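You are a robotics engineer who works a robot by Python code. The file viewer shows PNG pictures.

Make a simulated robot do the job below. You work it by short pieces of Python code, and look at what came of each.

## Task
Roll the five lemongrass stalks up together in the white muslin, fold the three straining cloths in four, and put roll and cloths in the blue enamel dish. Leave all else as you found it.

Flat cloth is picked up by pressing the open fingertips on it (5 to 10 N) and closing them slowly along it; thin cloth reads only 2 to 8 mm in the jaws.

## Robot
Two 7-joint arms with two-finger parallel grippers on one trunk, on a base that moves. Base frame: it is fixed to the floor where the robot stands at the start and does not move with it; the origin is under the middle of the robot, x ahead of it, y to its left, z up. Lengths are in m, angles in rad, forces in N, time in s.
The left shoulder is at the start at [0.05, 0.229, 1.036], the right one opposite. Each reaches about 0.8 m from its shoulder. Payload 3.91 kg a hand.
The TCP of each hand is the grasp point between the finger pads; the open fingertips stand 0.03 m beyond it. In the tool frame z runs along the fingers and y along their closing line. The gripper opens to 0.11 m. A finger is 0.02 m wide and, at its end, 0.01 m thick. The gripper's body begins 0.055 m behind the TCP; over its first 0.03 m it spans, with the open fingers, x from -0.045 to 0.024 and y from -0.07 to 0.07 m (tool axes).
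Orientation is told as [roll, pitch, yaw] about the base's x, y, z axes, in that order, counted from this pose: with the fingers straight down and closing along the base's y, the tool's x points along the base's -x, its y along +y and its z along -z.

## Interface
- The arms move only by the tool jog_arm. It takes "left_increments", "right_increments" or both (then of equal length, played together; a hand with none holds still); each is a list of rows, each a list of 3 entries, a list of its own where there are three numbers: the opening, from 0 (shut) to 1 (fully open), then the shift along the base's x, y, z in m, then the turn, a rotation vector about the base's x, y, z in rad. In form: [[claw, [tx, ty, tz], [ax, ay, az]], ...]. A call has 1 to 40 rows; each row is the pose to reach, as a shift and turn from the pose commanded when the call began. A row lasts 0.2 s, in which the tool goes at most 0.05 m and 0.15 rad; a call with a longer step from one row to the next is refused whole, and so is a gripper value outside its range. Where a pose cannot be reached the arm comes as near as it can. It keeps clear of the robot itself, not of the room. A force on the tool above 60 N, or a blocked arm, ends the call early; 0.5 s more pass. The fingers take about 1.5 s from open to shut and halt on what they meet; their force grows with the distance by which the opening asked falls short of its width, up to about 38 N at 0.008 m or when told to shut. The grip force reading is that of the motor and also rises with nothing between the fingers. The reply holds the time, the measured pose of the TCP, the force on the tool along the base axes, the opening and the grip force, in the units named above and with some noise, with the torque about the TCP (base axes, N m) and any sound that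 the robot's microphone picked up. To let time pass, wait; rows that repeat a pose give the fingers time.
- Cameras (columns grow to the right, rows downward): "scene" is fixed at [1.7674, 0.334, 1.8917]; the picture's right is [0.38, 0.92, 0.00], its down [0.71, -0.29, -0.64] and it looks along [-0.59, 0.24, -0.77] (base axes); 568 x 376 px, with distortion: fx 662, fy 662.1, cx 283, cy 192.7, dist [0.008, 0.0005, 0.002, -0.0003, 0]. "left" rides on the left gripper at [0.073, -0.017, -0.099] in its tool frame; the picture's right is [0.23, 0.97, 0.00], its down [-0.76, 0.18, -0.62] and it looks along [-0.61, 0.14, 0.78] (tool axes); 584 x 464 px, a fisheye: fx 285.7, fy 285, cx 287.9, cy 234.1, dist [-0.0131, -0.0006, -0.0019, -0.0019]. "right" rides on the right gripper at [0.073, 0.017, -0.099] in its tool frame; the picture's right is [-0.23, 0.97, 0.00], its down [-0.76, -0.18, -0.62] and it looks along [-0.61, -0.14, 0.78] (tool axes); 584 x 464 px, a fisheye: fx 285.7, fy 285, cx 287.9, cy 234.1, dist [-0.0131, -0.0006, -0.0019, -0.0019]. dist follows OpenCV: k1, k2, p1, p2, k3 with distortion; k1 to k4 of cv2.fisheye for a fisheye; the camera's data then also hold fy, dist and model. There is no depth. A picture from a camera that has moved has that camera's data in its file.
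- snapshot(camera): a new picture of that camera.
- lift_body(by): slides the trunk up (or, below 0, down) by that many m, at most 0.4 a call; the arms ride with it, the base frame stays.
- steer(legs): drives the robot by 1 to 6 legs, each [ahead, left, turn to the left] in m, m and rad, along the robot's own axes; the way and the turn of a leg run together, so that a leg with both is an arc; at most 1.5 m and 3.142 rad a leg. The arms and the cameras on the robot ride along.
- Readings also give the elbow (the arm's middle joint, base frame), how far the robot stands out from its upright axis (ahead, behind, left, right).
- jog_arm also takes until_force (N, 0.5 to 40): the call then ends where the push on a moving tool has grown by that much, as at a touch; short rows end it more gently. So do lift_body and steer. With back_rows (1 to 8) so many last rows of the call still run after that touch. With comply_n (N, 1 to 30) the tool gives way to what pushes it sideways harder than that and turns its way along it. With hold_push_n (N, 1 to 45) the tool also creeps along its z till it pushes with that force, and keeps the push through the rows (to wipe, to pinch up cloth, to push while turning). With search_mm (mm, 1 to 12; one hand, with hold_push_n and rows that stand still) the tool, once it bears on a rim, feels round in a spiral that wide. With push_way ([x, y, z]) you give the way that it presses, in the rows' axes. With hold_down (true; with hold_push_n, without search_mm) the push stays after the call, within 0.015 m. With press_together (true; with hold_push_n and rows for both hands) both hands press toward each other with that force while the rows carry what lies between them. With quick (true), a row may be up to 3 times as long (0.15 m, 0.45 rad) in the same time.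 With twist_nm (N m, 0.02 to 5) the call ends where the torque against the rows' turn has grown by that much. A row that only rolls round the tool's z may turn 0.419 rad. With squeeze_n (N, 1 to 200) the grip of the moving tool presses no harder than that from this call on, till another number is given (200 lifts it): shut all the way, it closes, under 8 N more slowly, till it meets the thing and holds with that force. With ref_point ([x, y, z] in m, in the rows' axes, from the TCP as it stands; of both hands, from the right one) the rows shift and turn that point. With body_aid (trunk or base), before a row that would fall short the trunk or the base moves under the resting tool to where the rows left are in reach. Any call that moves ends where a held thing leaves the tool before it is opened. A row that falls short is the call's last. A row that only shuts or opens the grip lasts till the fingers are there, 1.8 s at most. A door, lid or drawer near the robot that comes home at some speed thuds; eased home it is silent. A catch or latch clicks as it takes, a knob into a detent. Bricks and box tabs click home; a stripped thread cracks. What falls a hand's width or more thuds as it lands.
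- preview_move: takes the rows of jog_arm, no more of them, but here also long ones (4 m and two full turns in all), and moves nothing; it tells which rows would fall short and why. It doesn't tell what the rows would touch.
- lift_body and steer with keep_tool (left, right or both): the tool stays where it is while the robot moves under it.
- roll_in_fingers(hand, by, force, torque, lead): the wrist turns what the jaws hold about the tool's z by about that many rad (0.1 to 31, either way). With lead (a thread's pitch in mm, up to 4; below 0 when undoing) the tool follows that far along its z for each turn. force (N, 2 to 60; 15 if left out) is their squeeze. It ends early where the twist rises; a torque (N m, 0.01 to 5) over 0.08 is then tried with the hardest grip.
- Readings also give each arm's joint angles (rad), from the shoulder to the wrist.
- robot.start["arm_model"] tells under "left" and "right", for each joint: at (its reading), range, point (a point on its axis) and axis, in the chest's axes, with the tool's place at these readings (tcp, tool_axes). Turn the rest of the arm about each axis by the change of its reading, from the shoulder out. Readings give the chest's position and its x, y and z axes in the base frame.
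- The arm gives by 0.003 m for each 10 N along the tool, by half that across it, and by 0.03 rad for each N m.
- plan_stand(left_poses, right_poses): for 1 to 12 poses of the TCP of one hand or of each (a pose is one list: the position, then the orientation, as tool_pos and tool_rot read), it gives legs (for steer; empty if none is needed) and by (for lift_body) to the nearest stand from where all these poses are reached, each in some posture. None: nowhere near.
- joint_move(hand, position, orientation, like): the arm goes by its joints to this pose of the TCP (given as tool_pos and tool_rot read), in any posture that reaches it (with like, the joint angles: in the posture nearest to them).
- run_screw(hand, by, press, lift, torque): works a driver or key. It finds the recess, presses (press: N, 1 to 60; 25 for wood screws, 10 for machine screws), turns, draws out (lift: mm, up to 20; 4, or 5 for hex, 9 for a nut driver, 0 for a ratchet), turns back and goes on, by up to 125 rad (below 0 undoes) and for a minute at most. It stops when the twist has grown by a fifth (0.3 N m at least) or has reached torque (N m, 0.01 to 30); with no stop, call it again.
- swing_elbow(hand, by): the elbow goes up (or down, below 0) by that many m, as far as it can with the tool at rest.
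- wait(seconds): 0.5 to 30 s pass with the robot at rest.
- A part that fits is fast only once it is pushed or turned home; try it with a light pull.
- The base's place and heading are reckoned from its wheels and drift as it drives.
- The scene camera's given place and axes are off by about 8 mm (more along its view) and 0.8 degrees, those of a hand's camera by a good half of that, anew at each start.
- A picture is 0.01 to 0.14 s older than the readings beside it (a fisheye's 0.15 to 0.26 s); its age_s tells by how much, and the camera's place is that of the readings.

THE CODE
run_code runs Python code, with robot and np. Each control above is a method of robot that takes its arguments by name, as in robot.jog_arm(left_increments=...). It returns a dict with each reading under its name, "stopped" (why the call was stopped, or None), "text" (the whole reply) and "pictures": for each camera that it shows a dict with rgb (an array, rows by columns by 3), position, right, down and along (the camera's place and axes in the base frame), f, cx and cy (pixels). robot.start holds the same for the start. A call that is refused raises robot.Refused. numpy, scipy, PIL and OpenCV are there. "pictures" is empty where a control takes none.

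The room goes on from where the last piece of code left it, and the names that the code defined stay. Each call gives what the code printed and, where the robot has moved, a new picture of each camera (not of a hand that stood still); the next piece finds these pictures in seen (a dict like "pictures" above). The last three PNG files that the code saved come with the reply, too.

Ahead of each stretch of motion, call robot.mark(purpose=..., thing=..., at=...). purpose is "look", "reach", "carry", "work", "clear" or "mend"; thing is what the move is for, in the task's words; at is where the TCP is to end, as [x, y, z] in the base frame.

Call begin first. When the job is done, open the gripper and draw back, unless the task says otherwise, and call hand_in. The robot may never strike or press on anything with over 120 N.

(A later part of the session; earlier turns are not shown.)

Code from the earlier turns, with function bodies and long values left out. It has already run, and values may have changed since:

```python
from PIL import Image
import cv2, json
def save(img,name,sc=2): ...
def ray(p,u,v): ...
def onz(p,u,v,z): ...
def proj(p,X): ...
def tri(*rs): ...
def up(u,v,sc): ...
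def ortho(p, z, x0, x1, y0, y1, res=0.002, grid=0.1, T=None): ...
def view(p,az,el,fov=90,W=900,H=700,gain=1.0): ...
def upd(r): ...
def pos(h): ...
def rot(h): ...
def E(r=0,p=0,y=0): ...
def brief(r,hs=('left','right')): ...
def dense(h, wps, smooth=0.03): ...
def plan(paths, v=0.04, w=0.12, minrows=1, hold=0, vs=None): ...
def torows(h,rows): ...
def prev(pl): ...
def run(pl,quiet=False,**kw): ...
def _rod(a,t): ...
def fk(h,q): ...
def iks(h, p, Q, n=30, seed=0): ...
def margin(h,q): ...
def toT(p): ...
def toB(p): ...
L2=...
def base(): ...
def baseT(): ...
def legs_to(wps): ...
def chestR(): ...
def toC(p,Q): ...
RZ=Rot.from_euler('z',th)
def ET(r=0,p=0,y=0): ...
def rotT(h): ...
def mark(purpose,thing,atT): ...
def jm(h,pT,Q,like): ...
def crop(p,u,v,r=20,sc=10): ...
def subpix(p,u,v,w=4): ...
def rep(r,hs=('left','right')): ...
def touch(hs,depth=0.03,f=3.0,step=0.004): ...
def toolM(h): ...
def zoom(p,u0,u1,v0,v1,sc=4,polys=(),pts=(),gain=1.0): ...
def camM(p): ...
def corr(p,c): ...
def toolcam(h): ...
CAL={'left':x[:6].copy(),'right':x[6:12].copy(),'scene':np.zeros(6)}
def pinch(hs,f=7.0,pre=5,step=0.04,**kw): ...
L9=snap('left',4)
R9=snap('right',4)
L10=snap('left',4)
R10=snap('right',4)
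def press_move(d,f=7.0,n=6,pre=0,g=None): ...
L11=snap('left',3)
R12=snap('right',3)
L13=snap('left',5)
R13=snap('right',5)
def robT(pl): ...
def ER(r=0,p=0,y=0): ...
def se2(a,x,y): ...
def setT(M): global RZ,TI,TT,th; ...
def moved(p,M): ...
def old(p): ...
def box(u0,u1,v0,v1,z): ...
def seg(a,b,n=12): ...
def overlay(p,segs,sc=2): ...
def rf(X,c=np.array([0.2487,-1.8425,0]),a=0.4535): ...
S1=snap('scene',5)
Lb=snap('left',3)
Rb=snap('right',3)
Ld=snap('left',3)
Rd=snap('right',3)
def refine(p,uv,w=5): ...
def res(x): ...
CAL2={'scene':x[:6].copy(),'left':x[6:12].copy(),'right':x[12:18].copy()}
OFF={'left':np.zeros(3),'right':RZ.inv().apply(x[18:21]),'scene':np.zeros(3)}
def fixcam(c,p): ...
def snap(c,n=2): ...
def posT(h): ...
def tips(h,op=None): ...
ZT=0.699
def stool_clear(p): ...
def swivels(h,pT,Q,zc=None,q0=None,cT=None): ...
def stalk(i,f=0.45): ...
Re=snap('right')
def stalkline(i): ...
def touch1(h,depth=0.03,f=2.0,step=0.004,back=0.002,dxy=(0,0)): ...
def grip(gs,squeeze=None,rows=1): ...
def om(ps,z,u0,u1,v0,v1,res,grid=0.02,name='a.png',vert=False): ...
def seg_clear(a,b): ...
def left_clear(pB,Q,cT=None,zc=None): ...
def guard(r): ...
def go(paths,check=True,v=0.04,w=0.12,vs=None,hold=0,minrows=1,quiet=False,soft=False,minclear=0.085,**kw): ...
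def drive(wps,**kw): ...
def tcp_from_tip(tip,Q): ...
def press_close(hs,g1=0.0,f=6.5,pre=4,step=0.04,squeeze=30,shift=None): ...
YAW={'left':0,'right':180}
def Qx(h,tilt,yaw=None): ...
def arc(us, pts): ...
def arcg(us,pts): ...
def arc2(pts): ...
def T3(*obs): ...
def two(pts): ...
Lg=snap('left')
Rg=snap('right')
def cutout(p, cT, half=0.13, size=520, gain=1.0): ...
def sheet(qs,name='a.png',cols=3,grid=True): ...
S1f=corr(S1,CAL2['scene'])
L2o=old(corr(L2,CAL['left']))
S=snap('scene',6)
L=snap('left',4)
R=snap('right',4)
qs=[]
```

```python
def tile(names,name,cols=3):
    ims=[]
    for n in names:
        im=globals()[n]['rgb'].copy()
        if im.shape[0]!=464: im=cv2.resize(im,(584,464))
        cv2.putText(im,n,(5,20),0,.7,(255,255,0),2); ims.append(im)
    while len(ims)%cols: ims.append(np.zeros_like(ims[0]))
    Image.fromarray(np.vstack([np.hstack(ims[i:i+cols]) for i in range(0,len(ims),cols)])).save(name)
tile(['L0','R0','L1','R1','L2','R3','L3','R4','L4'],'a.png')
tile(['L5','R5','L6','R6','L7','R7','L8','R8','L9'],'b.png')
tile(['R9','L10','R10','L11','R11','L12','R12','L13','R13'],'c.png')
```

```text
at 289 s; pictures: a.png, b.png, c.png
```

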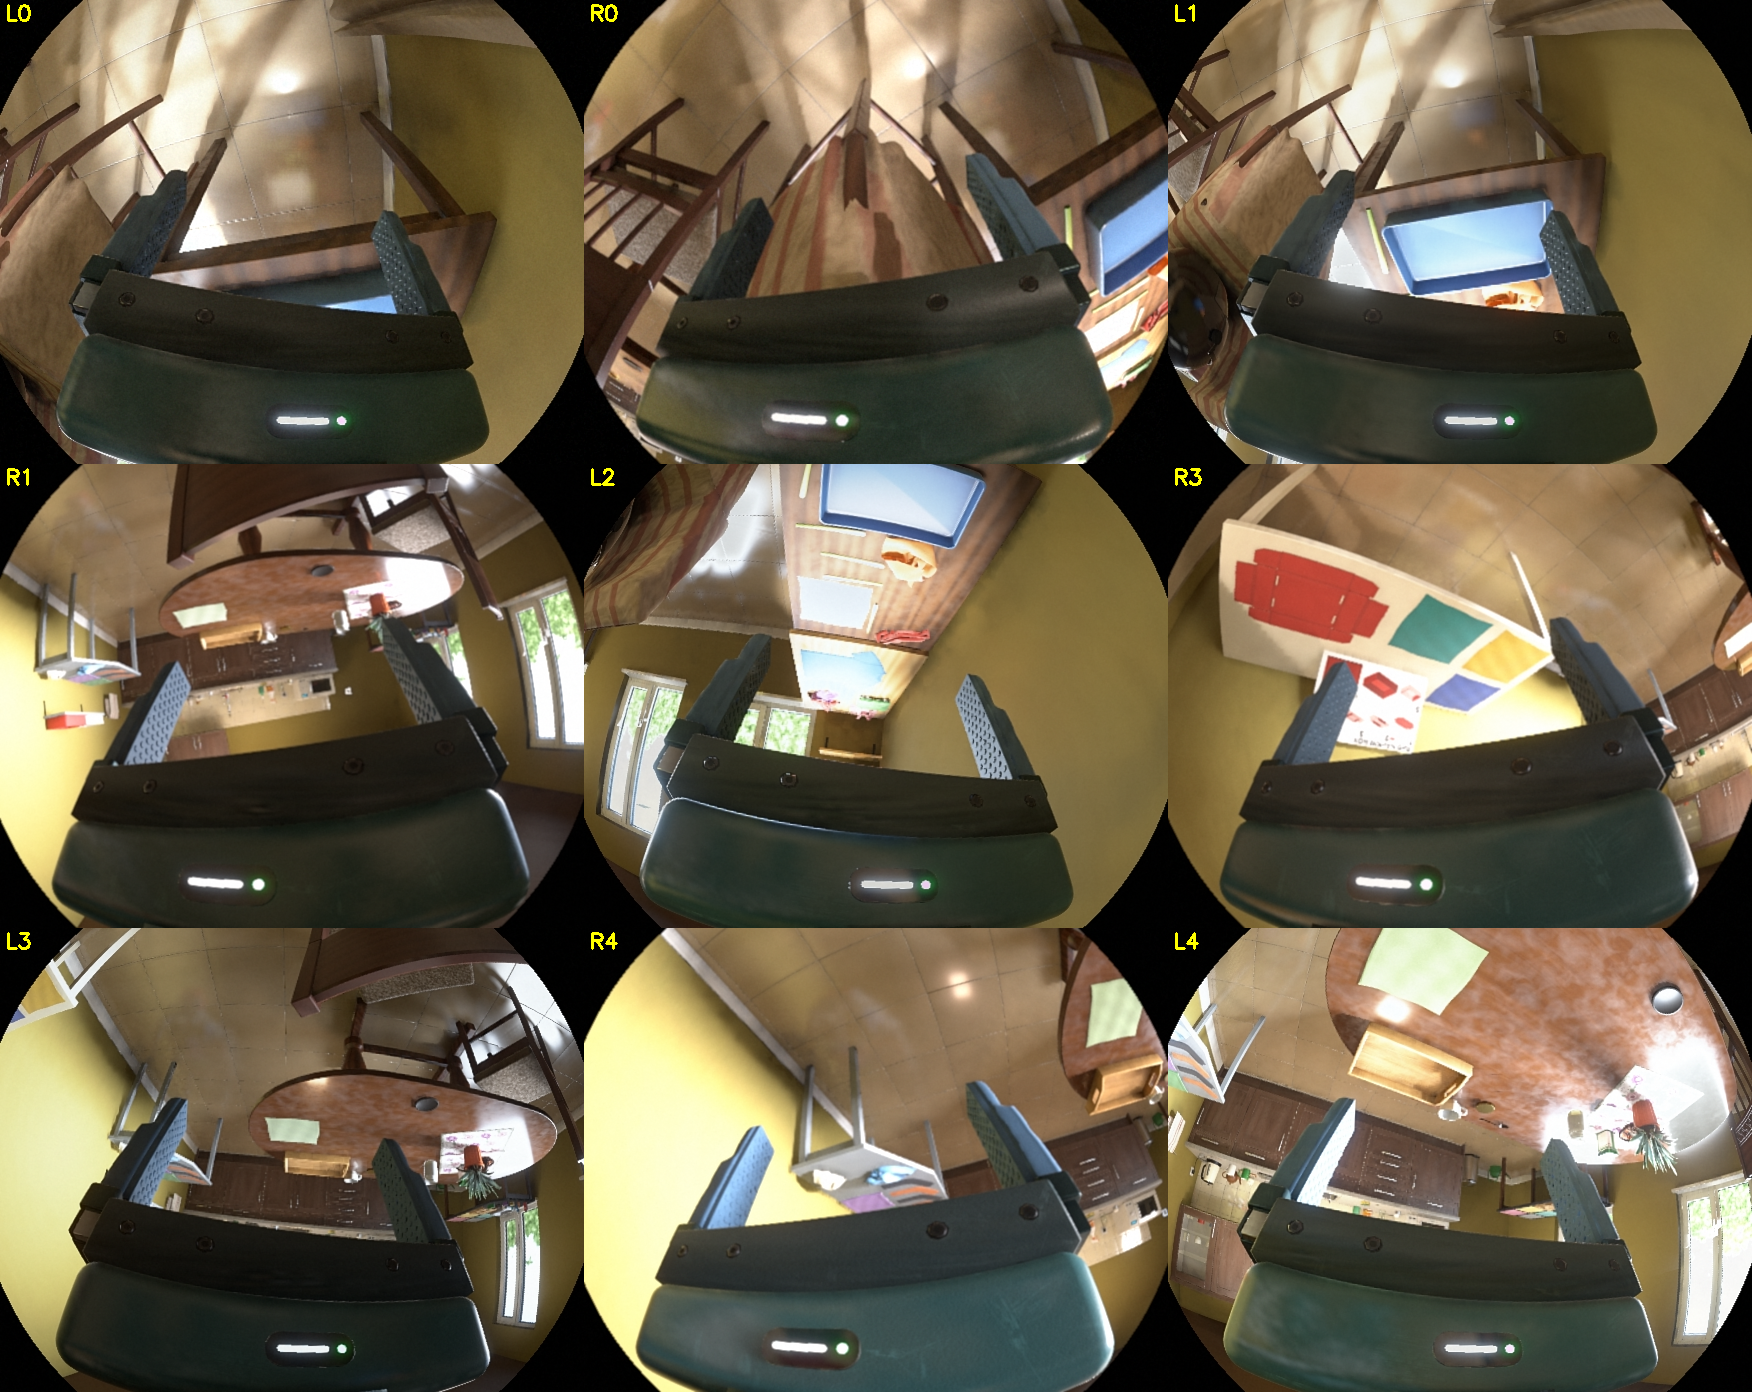

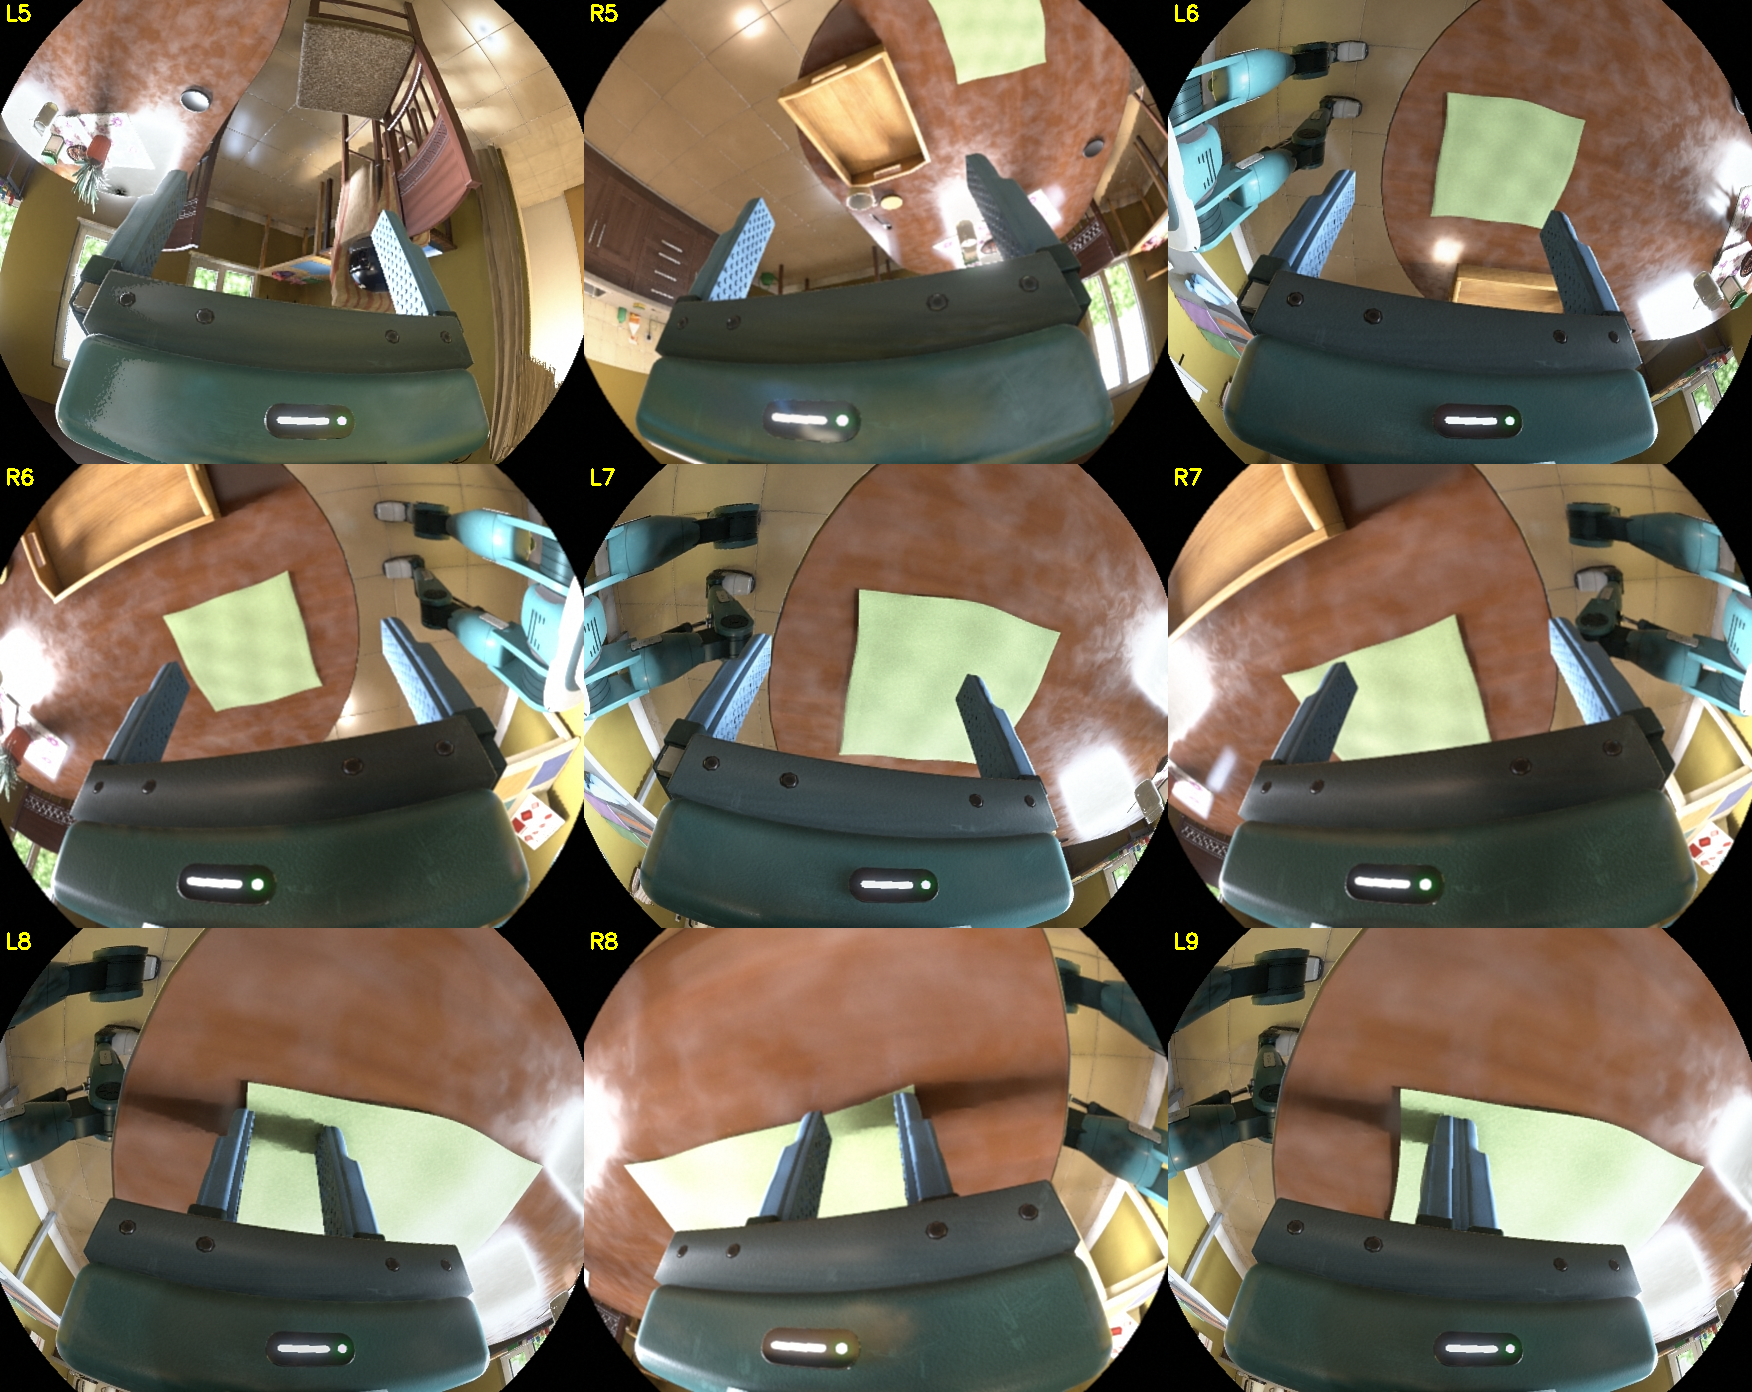

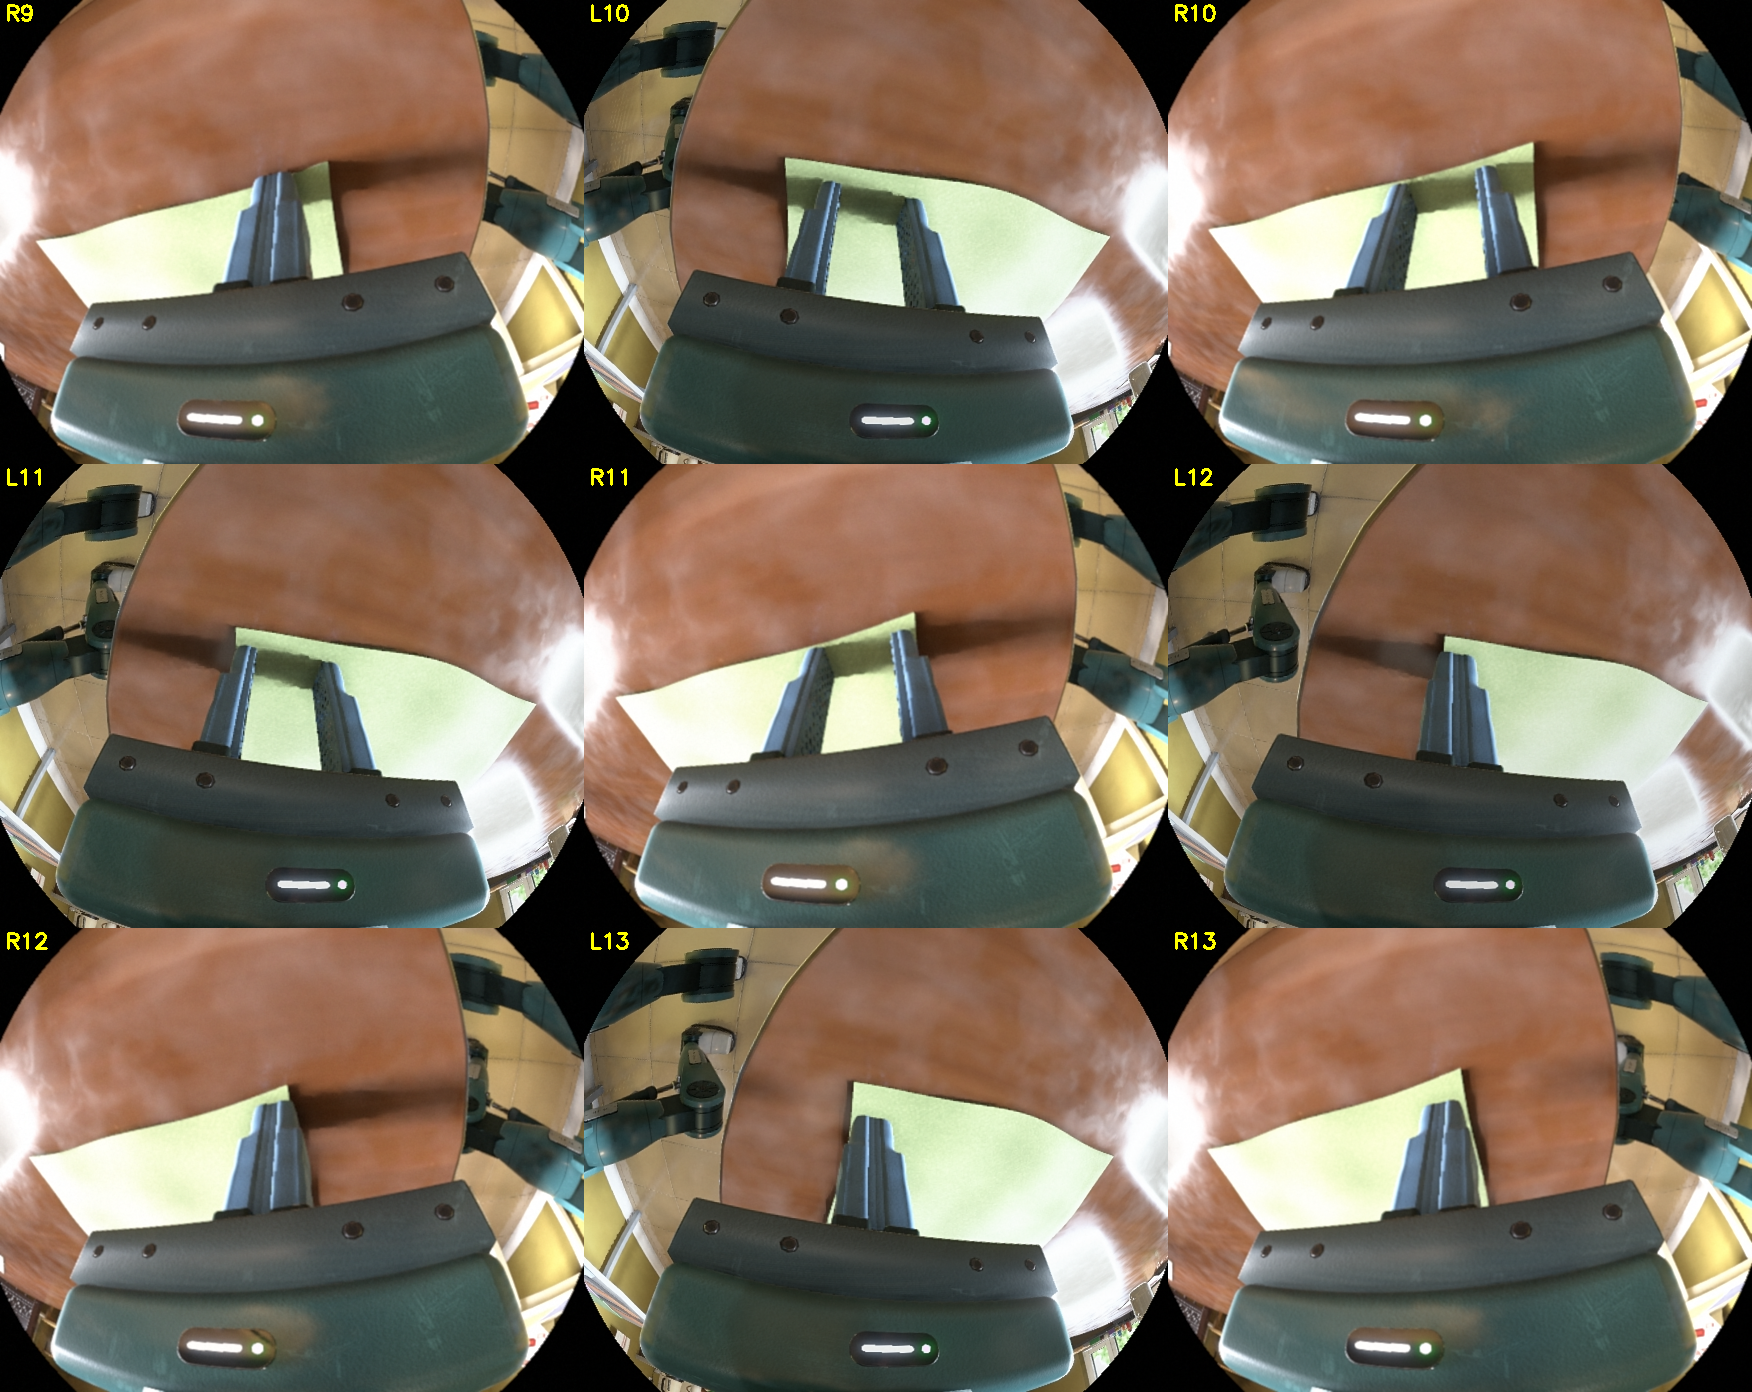

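```python
for n in ['L6','L7','L8','L9','L10','L11','L12','L13','R6','R7','R8','R9','R10','R11','R12','R13','L6c','L7c','L8c']:
    p=globals()[n]; print(n,np.round(p['position'],4),np.round(p['along'],3),'raw' in p)
ims=[zoom(L9,200,340,130,250,5),zoom(L13,230,370,130,250,5),zoom(L10,180,320,130,250,5),zoom(L11,210,350,130,250,5)]
Image.fromarray(np.vstack([np.hstack(ims[:2]),np.hstack(ims[2:])])).save('a.png')
ims=[zoom(R9,220,360,130,250,5),zoom(R13,200,340,130,250,5),zoom(R10,250,390,120,240,5),zoom(R12,200,340,130,250,5)]
Image.fromarray(np.vstack([np.hstack(ims[:2]),np.hstack(ims[2:])])).save('b.png')
```

```text
L6 [ 0.5667 -1.4609  1.2194] [ 0.386 -0.489 -0.782] False
L7 [ 0.5671 -1.4608  1.0303] [ 0.387 -0.489 -0.782] False
L8 [ 0.5856 -1.4774  0.8928] [ 0.422 -0.453 -0.785] False
L9 [ 0.5832 -1.4636  0.8933] [ 0.43  -0.45  -0.783] True
L10 [ 0.5967 -1.4542  0.8934] [ 0.431 -0.451 -0.782] True
L11 [ 0.579  -1.4642  0.8929] [ 0.432 -0.452 -0.781] True
L12 [ 0.5579 -1.4755  0.8921] [ 0.46  -0.438 -0.772] True
L13 [ 0.5652 -1.471   0.9201] [ 0.435 -0.45  -0.78 ] True
R6 [ 0.7484 -1.849   1.2182] [-0.132  0.607 -0.784] False
R7 [ 0.7486 -1.8484  1.0295] [-0.132  0.608 -0.783] False
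R8 [ 0.7623 -1.7913  0.8922] [-0.174  0.602 -0.78 ] False
R9 [ 0.755  -1.7924  0.8851] [-0.174  0.609 -0.774] True
R10 [ 0.7694 -1.7773  0.8846] [-0.182  0.611 -0.771] True
R11 [ 0.7515 -1.7876  0.8847] [-0.182  0.611 -0.77 ] True
R12 [ 0.7304 -1.7988  0.884 ] [-0.149  0.626 -0.766] True
R13 [ 0.7378 -1.7943  0.9122] [-0.173  0.608 -0.775] True
L6c [ 0.5625 -1.454   1.2207] [ 0.386 -0.489 -0.783] False
L7c [ 0.5629 -1.4539  1.0316] [ 0.387 -0.488 -0.782] False
L8c [ 0.5808 -1.4709  0.8941] [ 0.422 -0.452 -0.786] False
at 289 s; pictures: a.png, b.png
```

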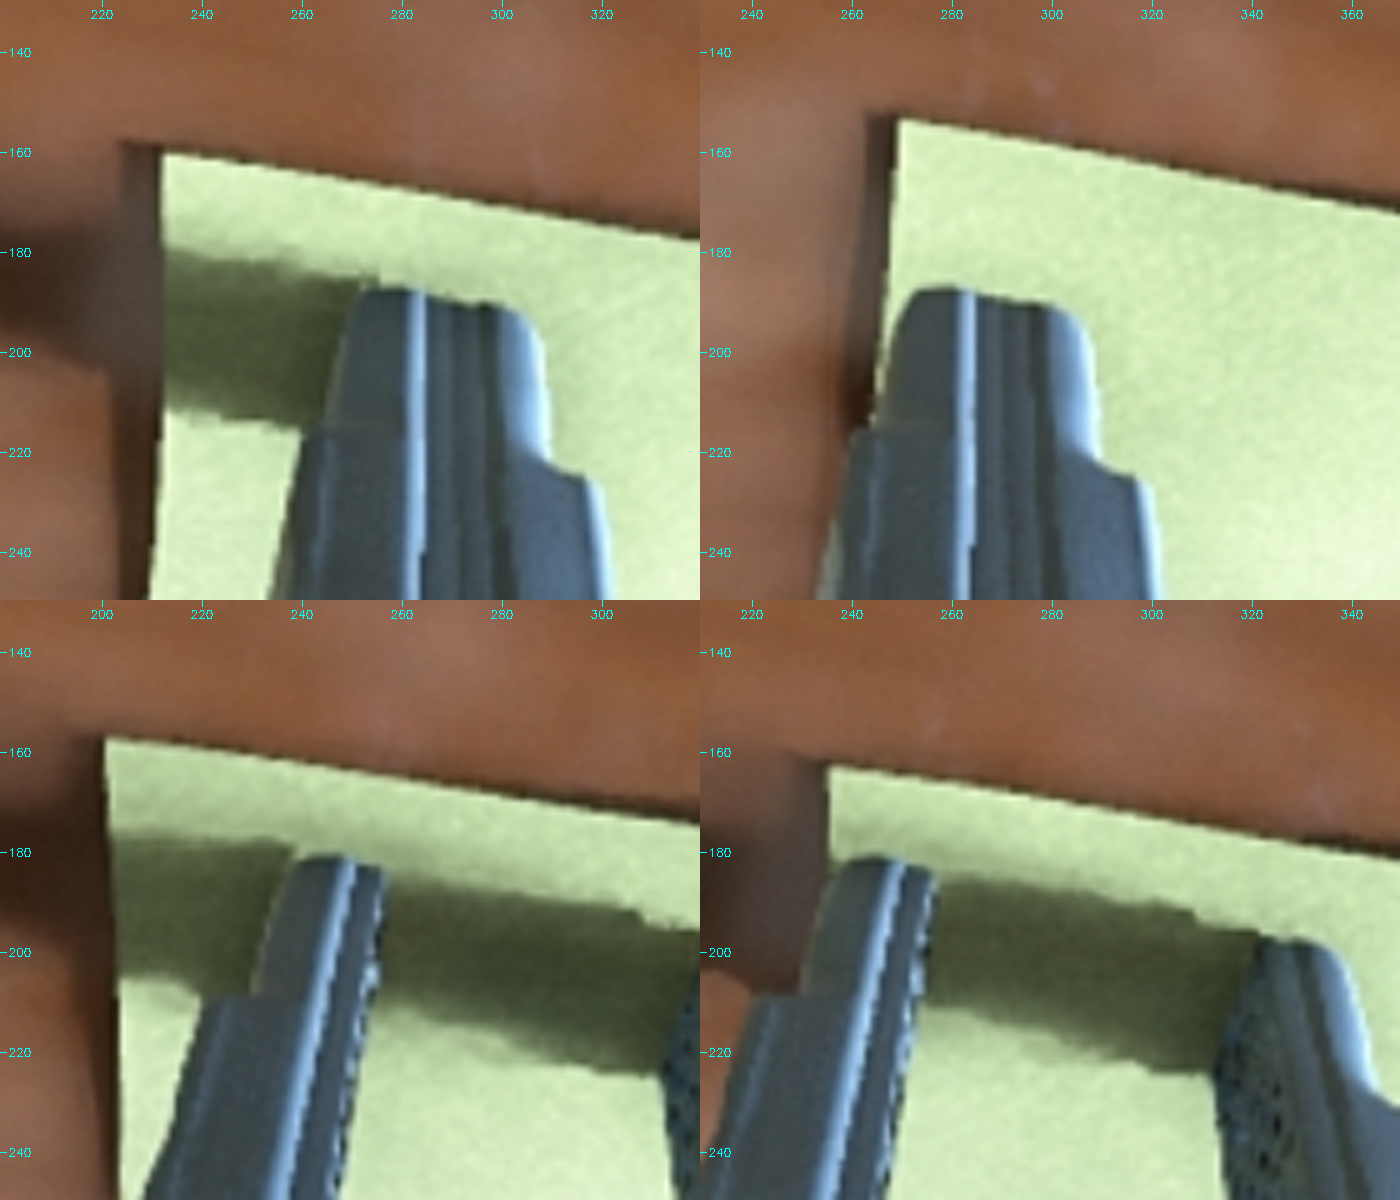

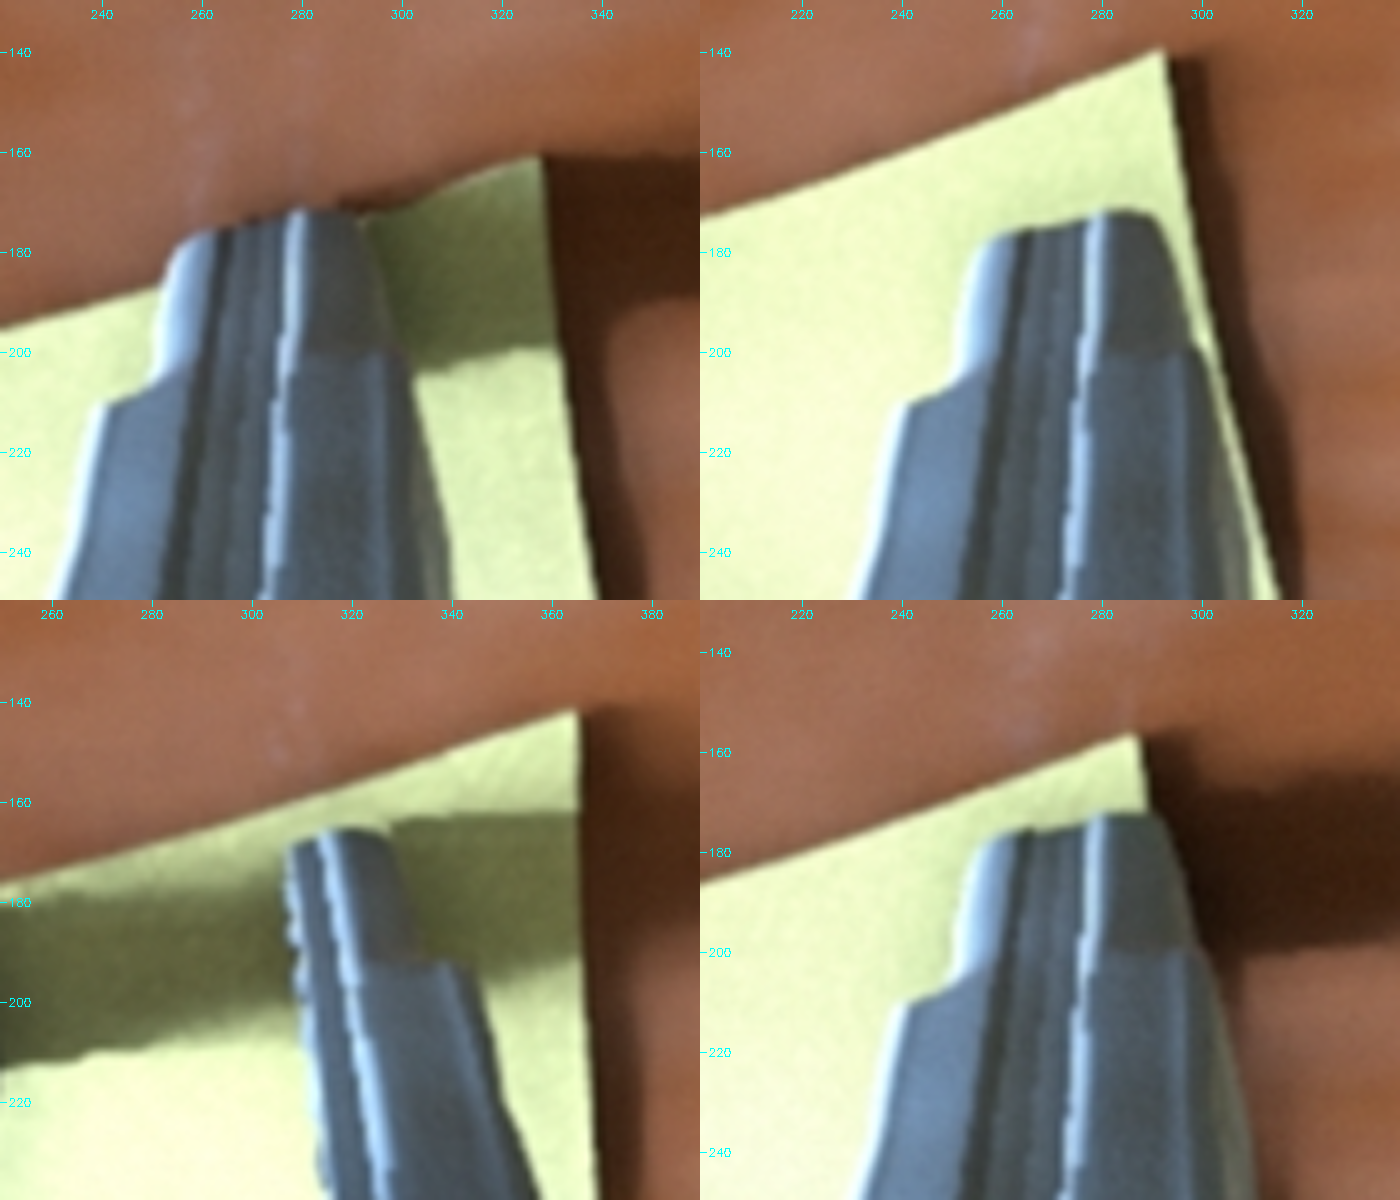

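```python
c=[0.39,0.37,ZT+0.02]
qS=cutout(S1f,c,0.13,700); qD=cutout(Ld,c,0.13,700,0.7); qB=cutout(Lb,c,0.13,700,0.6); q2=cutout(L2o,c,0.13,700,0.6)
sheet([qS,qD,qB,q2],'a.png',2)
for q in (qS,qD,qB,q2): print(toT(q['position']))
print([ (n,np.round(toT(globals()[n]['position']),2)) for n in ['La','Lb','Lc','Ld','Le','Lf','Ra','Rb','Rc','Rd','Re','Rf']])
```

```text
[ 1.0768 -0.3327  1.8853]
[0.5476 0.1309 1.0616]
[0.5485 0.0805 1.2304]
[-0.1595  0.2613  1.3731]
[('La', array([ 0.6 , -0.02,  1.25])), ('Lb', array([0.55, 0.08, 1.23])), ('Lc', array([0.55, 0.13, 1.23])), ('Ld', array([0.55, 0.13, 1.06])), ('Le', array([0.56, 0.13, 0.85])), ('Lf', array([0.55, 0.13, 0.83])), ('Ra', array([ 0.9 , -0.01,  1.25])), ('Rb', array([0.89, 0.18, 1.23])), ('Rc', array([0.89, 0.23, 1.23])), ('Rd', array([0.89, 0.23, 1.06])), ('Re', array([0.83, 0.3 , 0.83])), ('Rf', array([0.84, 0.12, 0.83]))]
at 289 s; pictures: a.png
```

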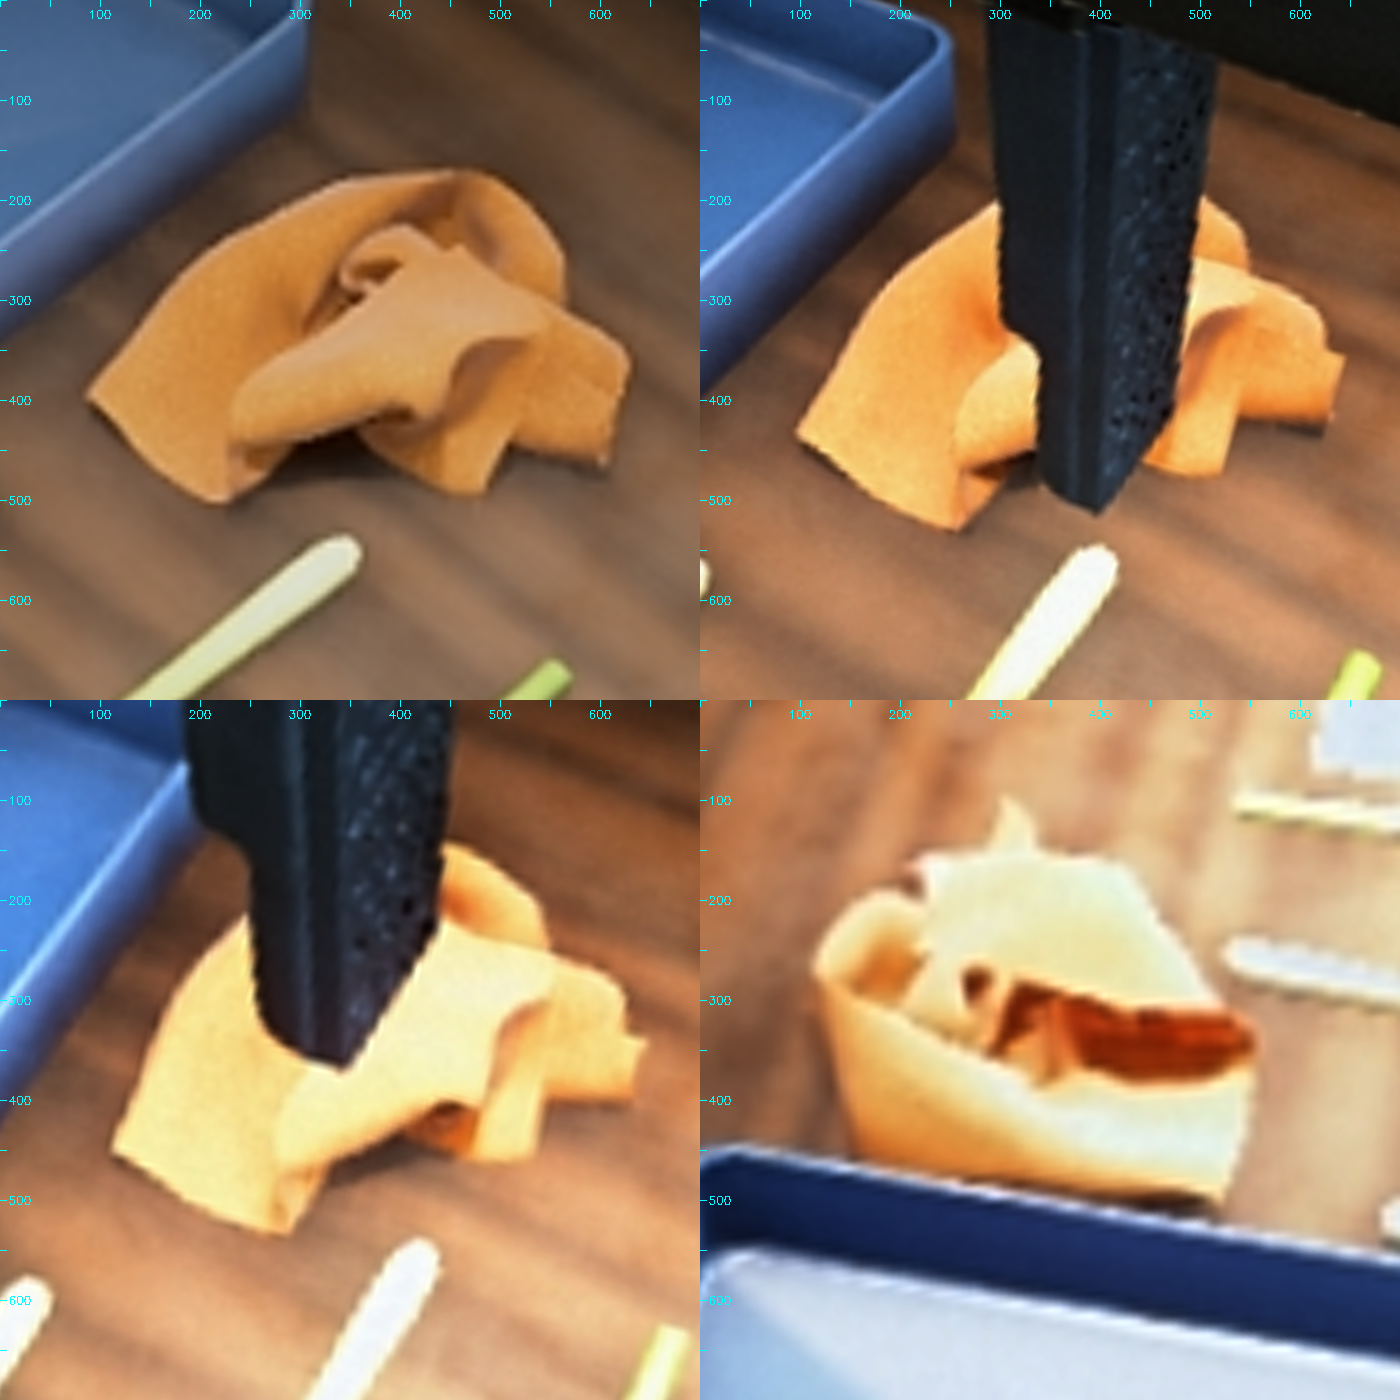

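```python
print('A',T3((qS,87,397),(qD,98,432),(qB,112,447)), T3((qS,87,397),(qD,98,432),(q2,520,503)))
print('P',T3((qS,220,503),(qD,255,530),(qB,287,532)), T3((qS,220,503),(qD,255,530),(q2,556,335)))
print('B',T3((qS,607,462),(qD,630,420),(qB,632,398)))
print('B2',T3((qS,625,385),(qD,645,353),(qB,645,338)))
print('C',T3((qS,485,492),(qD,522,472),(qB,535,458)))
print('D',T3((qS,540,325),(qD,550,297),(qB,550,283)))
for q,uv in ((qS,(87,397)),(qD,(98,432)),(qB,(112,447))): print(toT(onz(q,*uv,ZT+0.002)))
print(OFF, YAW)
```

```text
A (array([0.328 , 0.2966, 0.7043]), array([0.0026, 0.0002, 0.0026])) (array([0.3336, 0.2933, 0.7136]), array([0.004 , 0.0009, 0.0049]))
P (array([0.4045, 0.2916, 0.7138]), array([0.003 , 0.0011, 0.0041])) (array([0.4076, 0.2899, 0.72  ]), array([0.0043, 0.0023, 0.0065]))
B (array([0.4892, 0.4045, 0.7104]), array([0.0016, 0.0001, 0.0017]))
B2 (array([0.4857, 0.4141, 0.7386]), array([0.0017, 0.0017, 0.0008]))
C (array([0.4681, 0.3621, 0.7125]), array([0.0019, 0.0009, 0.0027]))
D (array([0.4483, 0.4108, 0.7477]), array([0.0012, 0.0012, 0.0022]))
[0.3252 0.2958 0.701 ]
[0.3257 0.2983 0.701 ]
[0.3276 0.3004 0.701 ]
{'left': array([0., 0., 0.]), 'right': array([ 0.0048, -0.002 , -0.0018]), 'scene': array([0., 0., 0.])} {'left': 0, 'right': 180}
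at 289 s; pictures: none, as the robot has not moved
```

```python
mark('reach','straining cloth (orange)',[0.340,0.311,0.7335])
Qv=Qx('left',0)
r=go({'left':[([0.46,0.29,0.84],Qx('left',18),0.33),([0.345,0.305,0.83],Qv,0.3),([0.340,0.308,0.80],Qv,0.3)]},hold=1)
L=snap('left',3); S=snap('scene',4)
Image.fromarray(cv2.resize(L['rgb'],None,fx=2,fy=2,interpolation=cv2.INTER_CUBIC)).save('a.png')
om([L],ZT+0.004,0.26,0.52,0.24,0.50,0.0004,0.02,'b.png')
```

```text
t=290.9 stopped=None
  left [0.3399 0.3079 0.7996] [ 0.1 -0.2  0.2] F [0.3, -0.2, -0.5] open 0.0336 gf 0.1
  # stops so far: 2
  elbows [0.3277 0.0133 1.052 ] [0.9886 0.0709 1.0479]
at 291 s; pictures: scene, left, a.png, b.png
```

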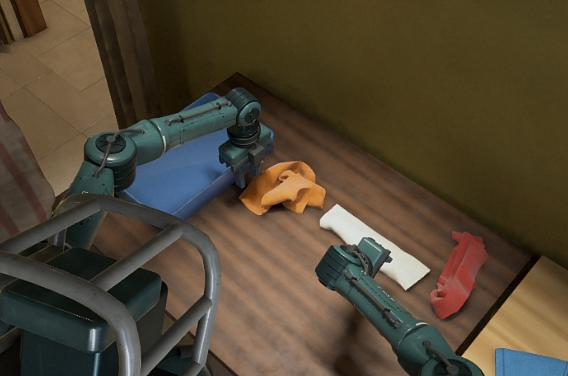

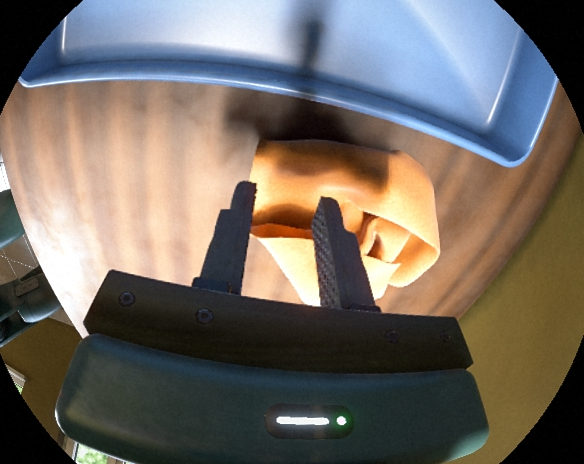

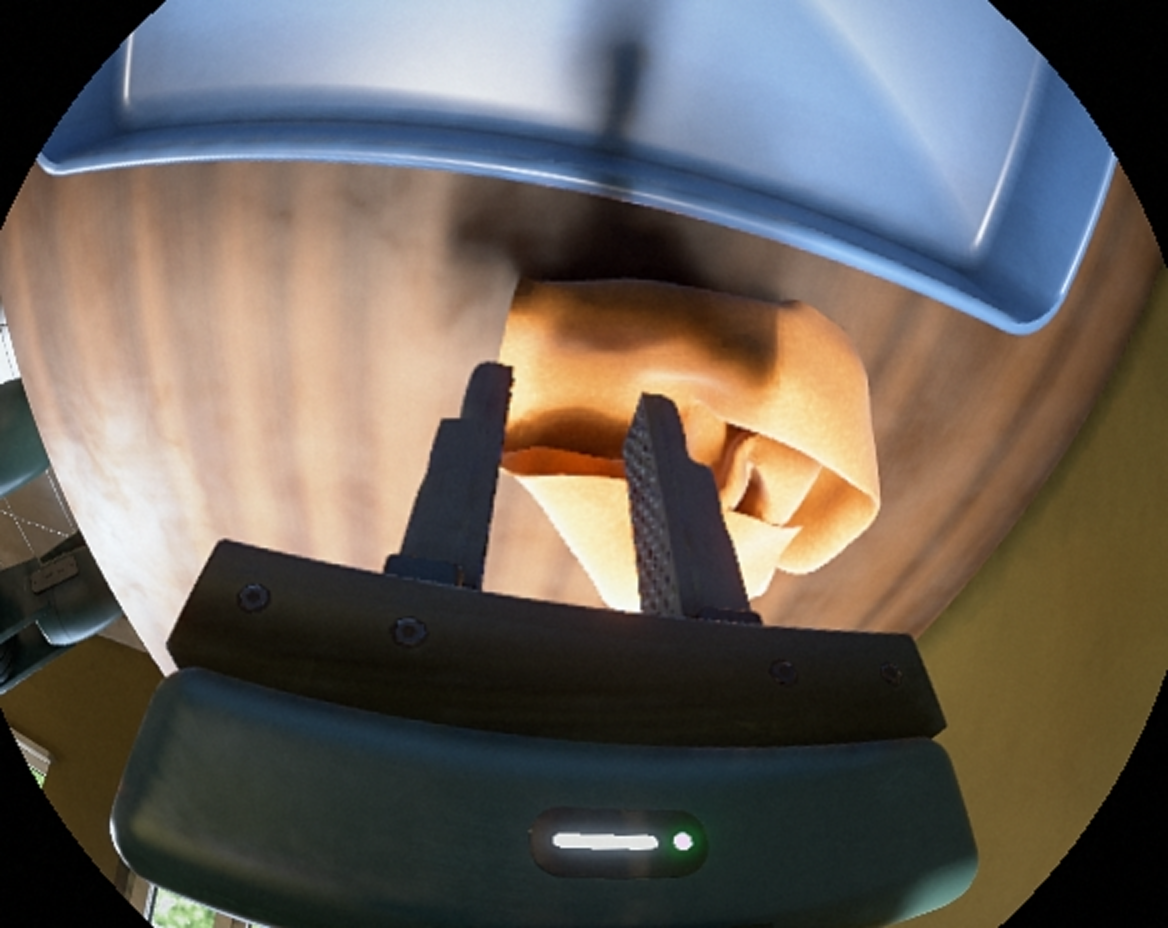

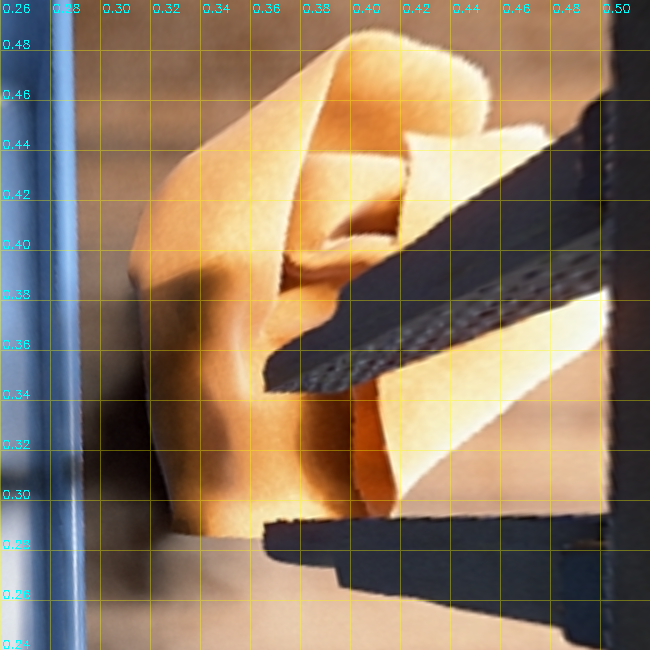

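```python
L=snap('left',8); La1=L
Image.fromarray(zoom(L,230,450,120,310,6,gain=1.6)).save('a.png')
qs=[cutout(globals()[n],[0.36,0.33,ZT+0.01],0.09,600,0.8) for n in ['Lc','Le','Lf','Re','Rf','Rd']]
sheet(qs,'b.png',3)
```

```text
at 291 s; pictures: a.png, b.png
```

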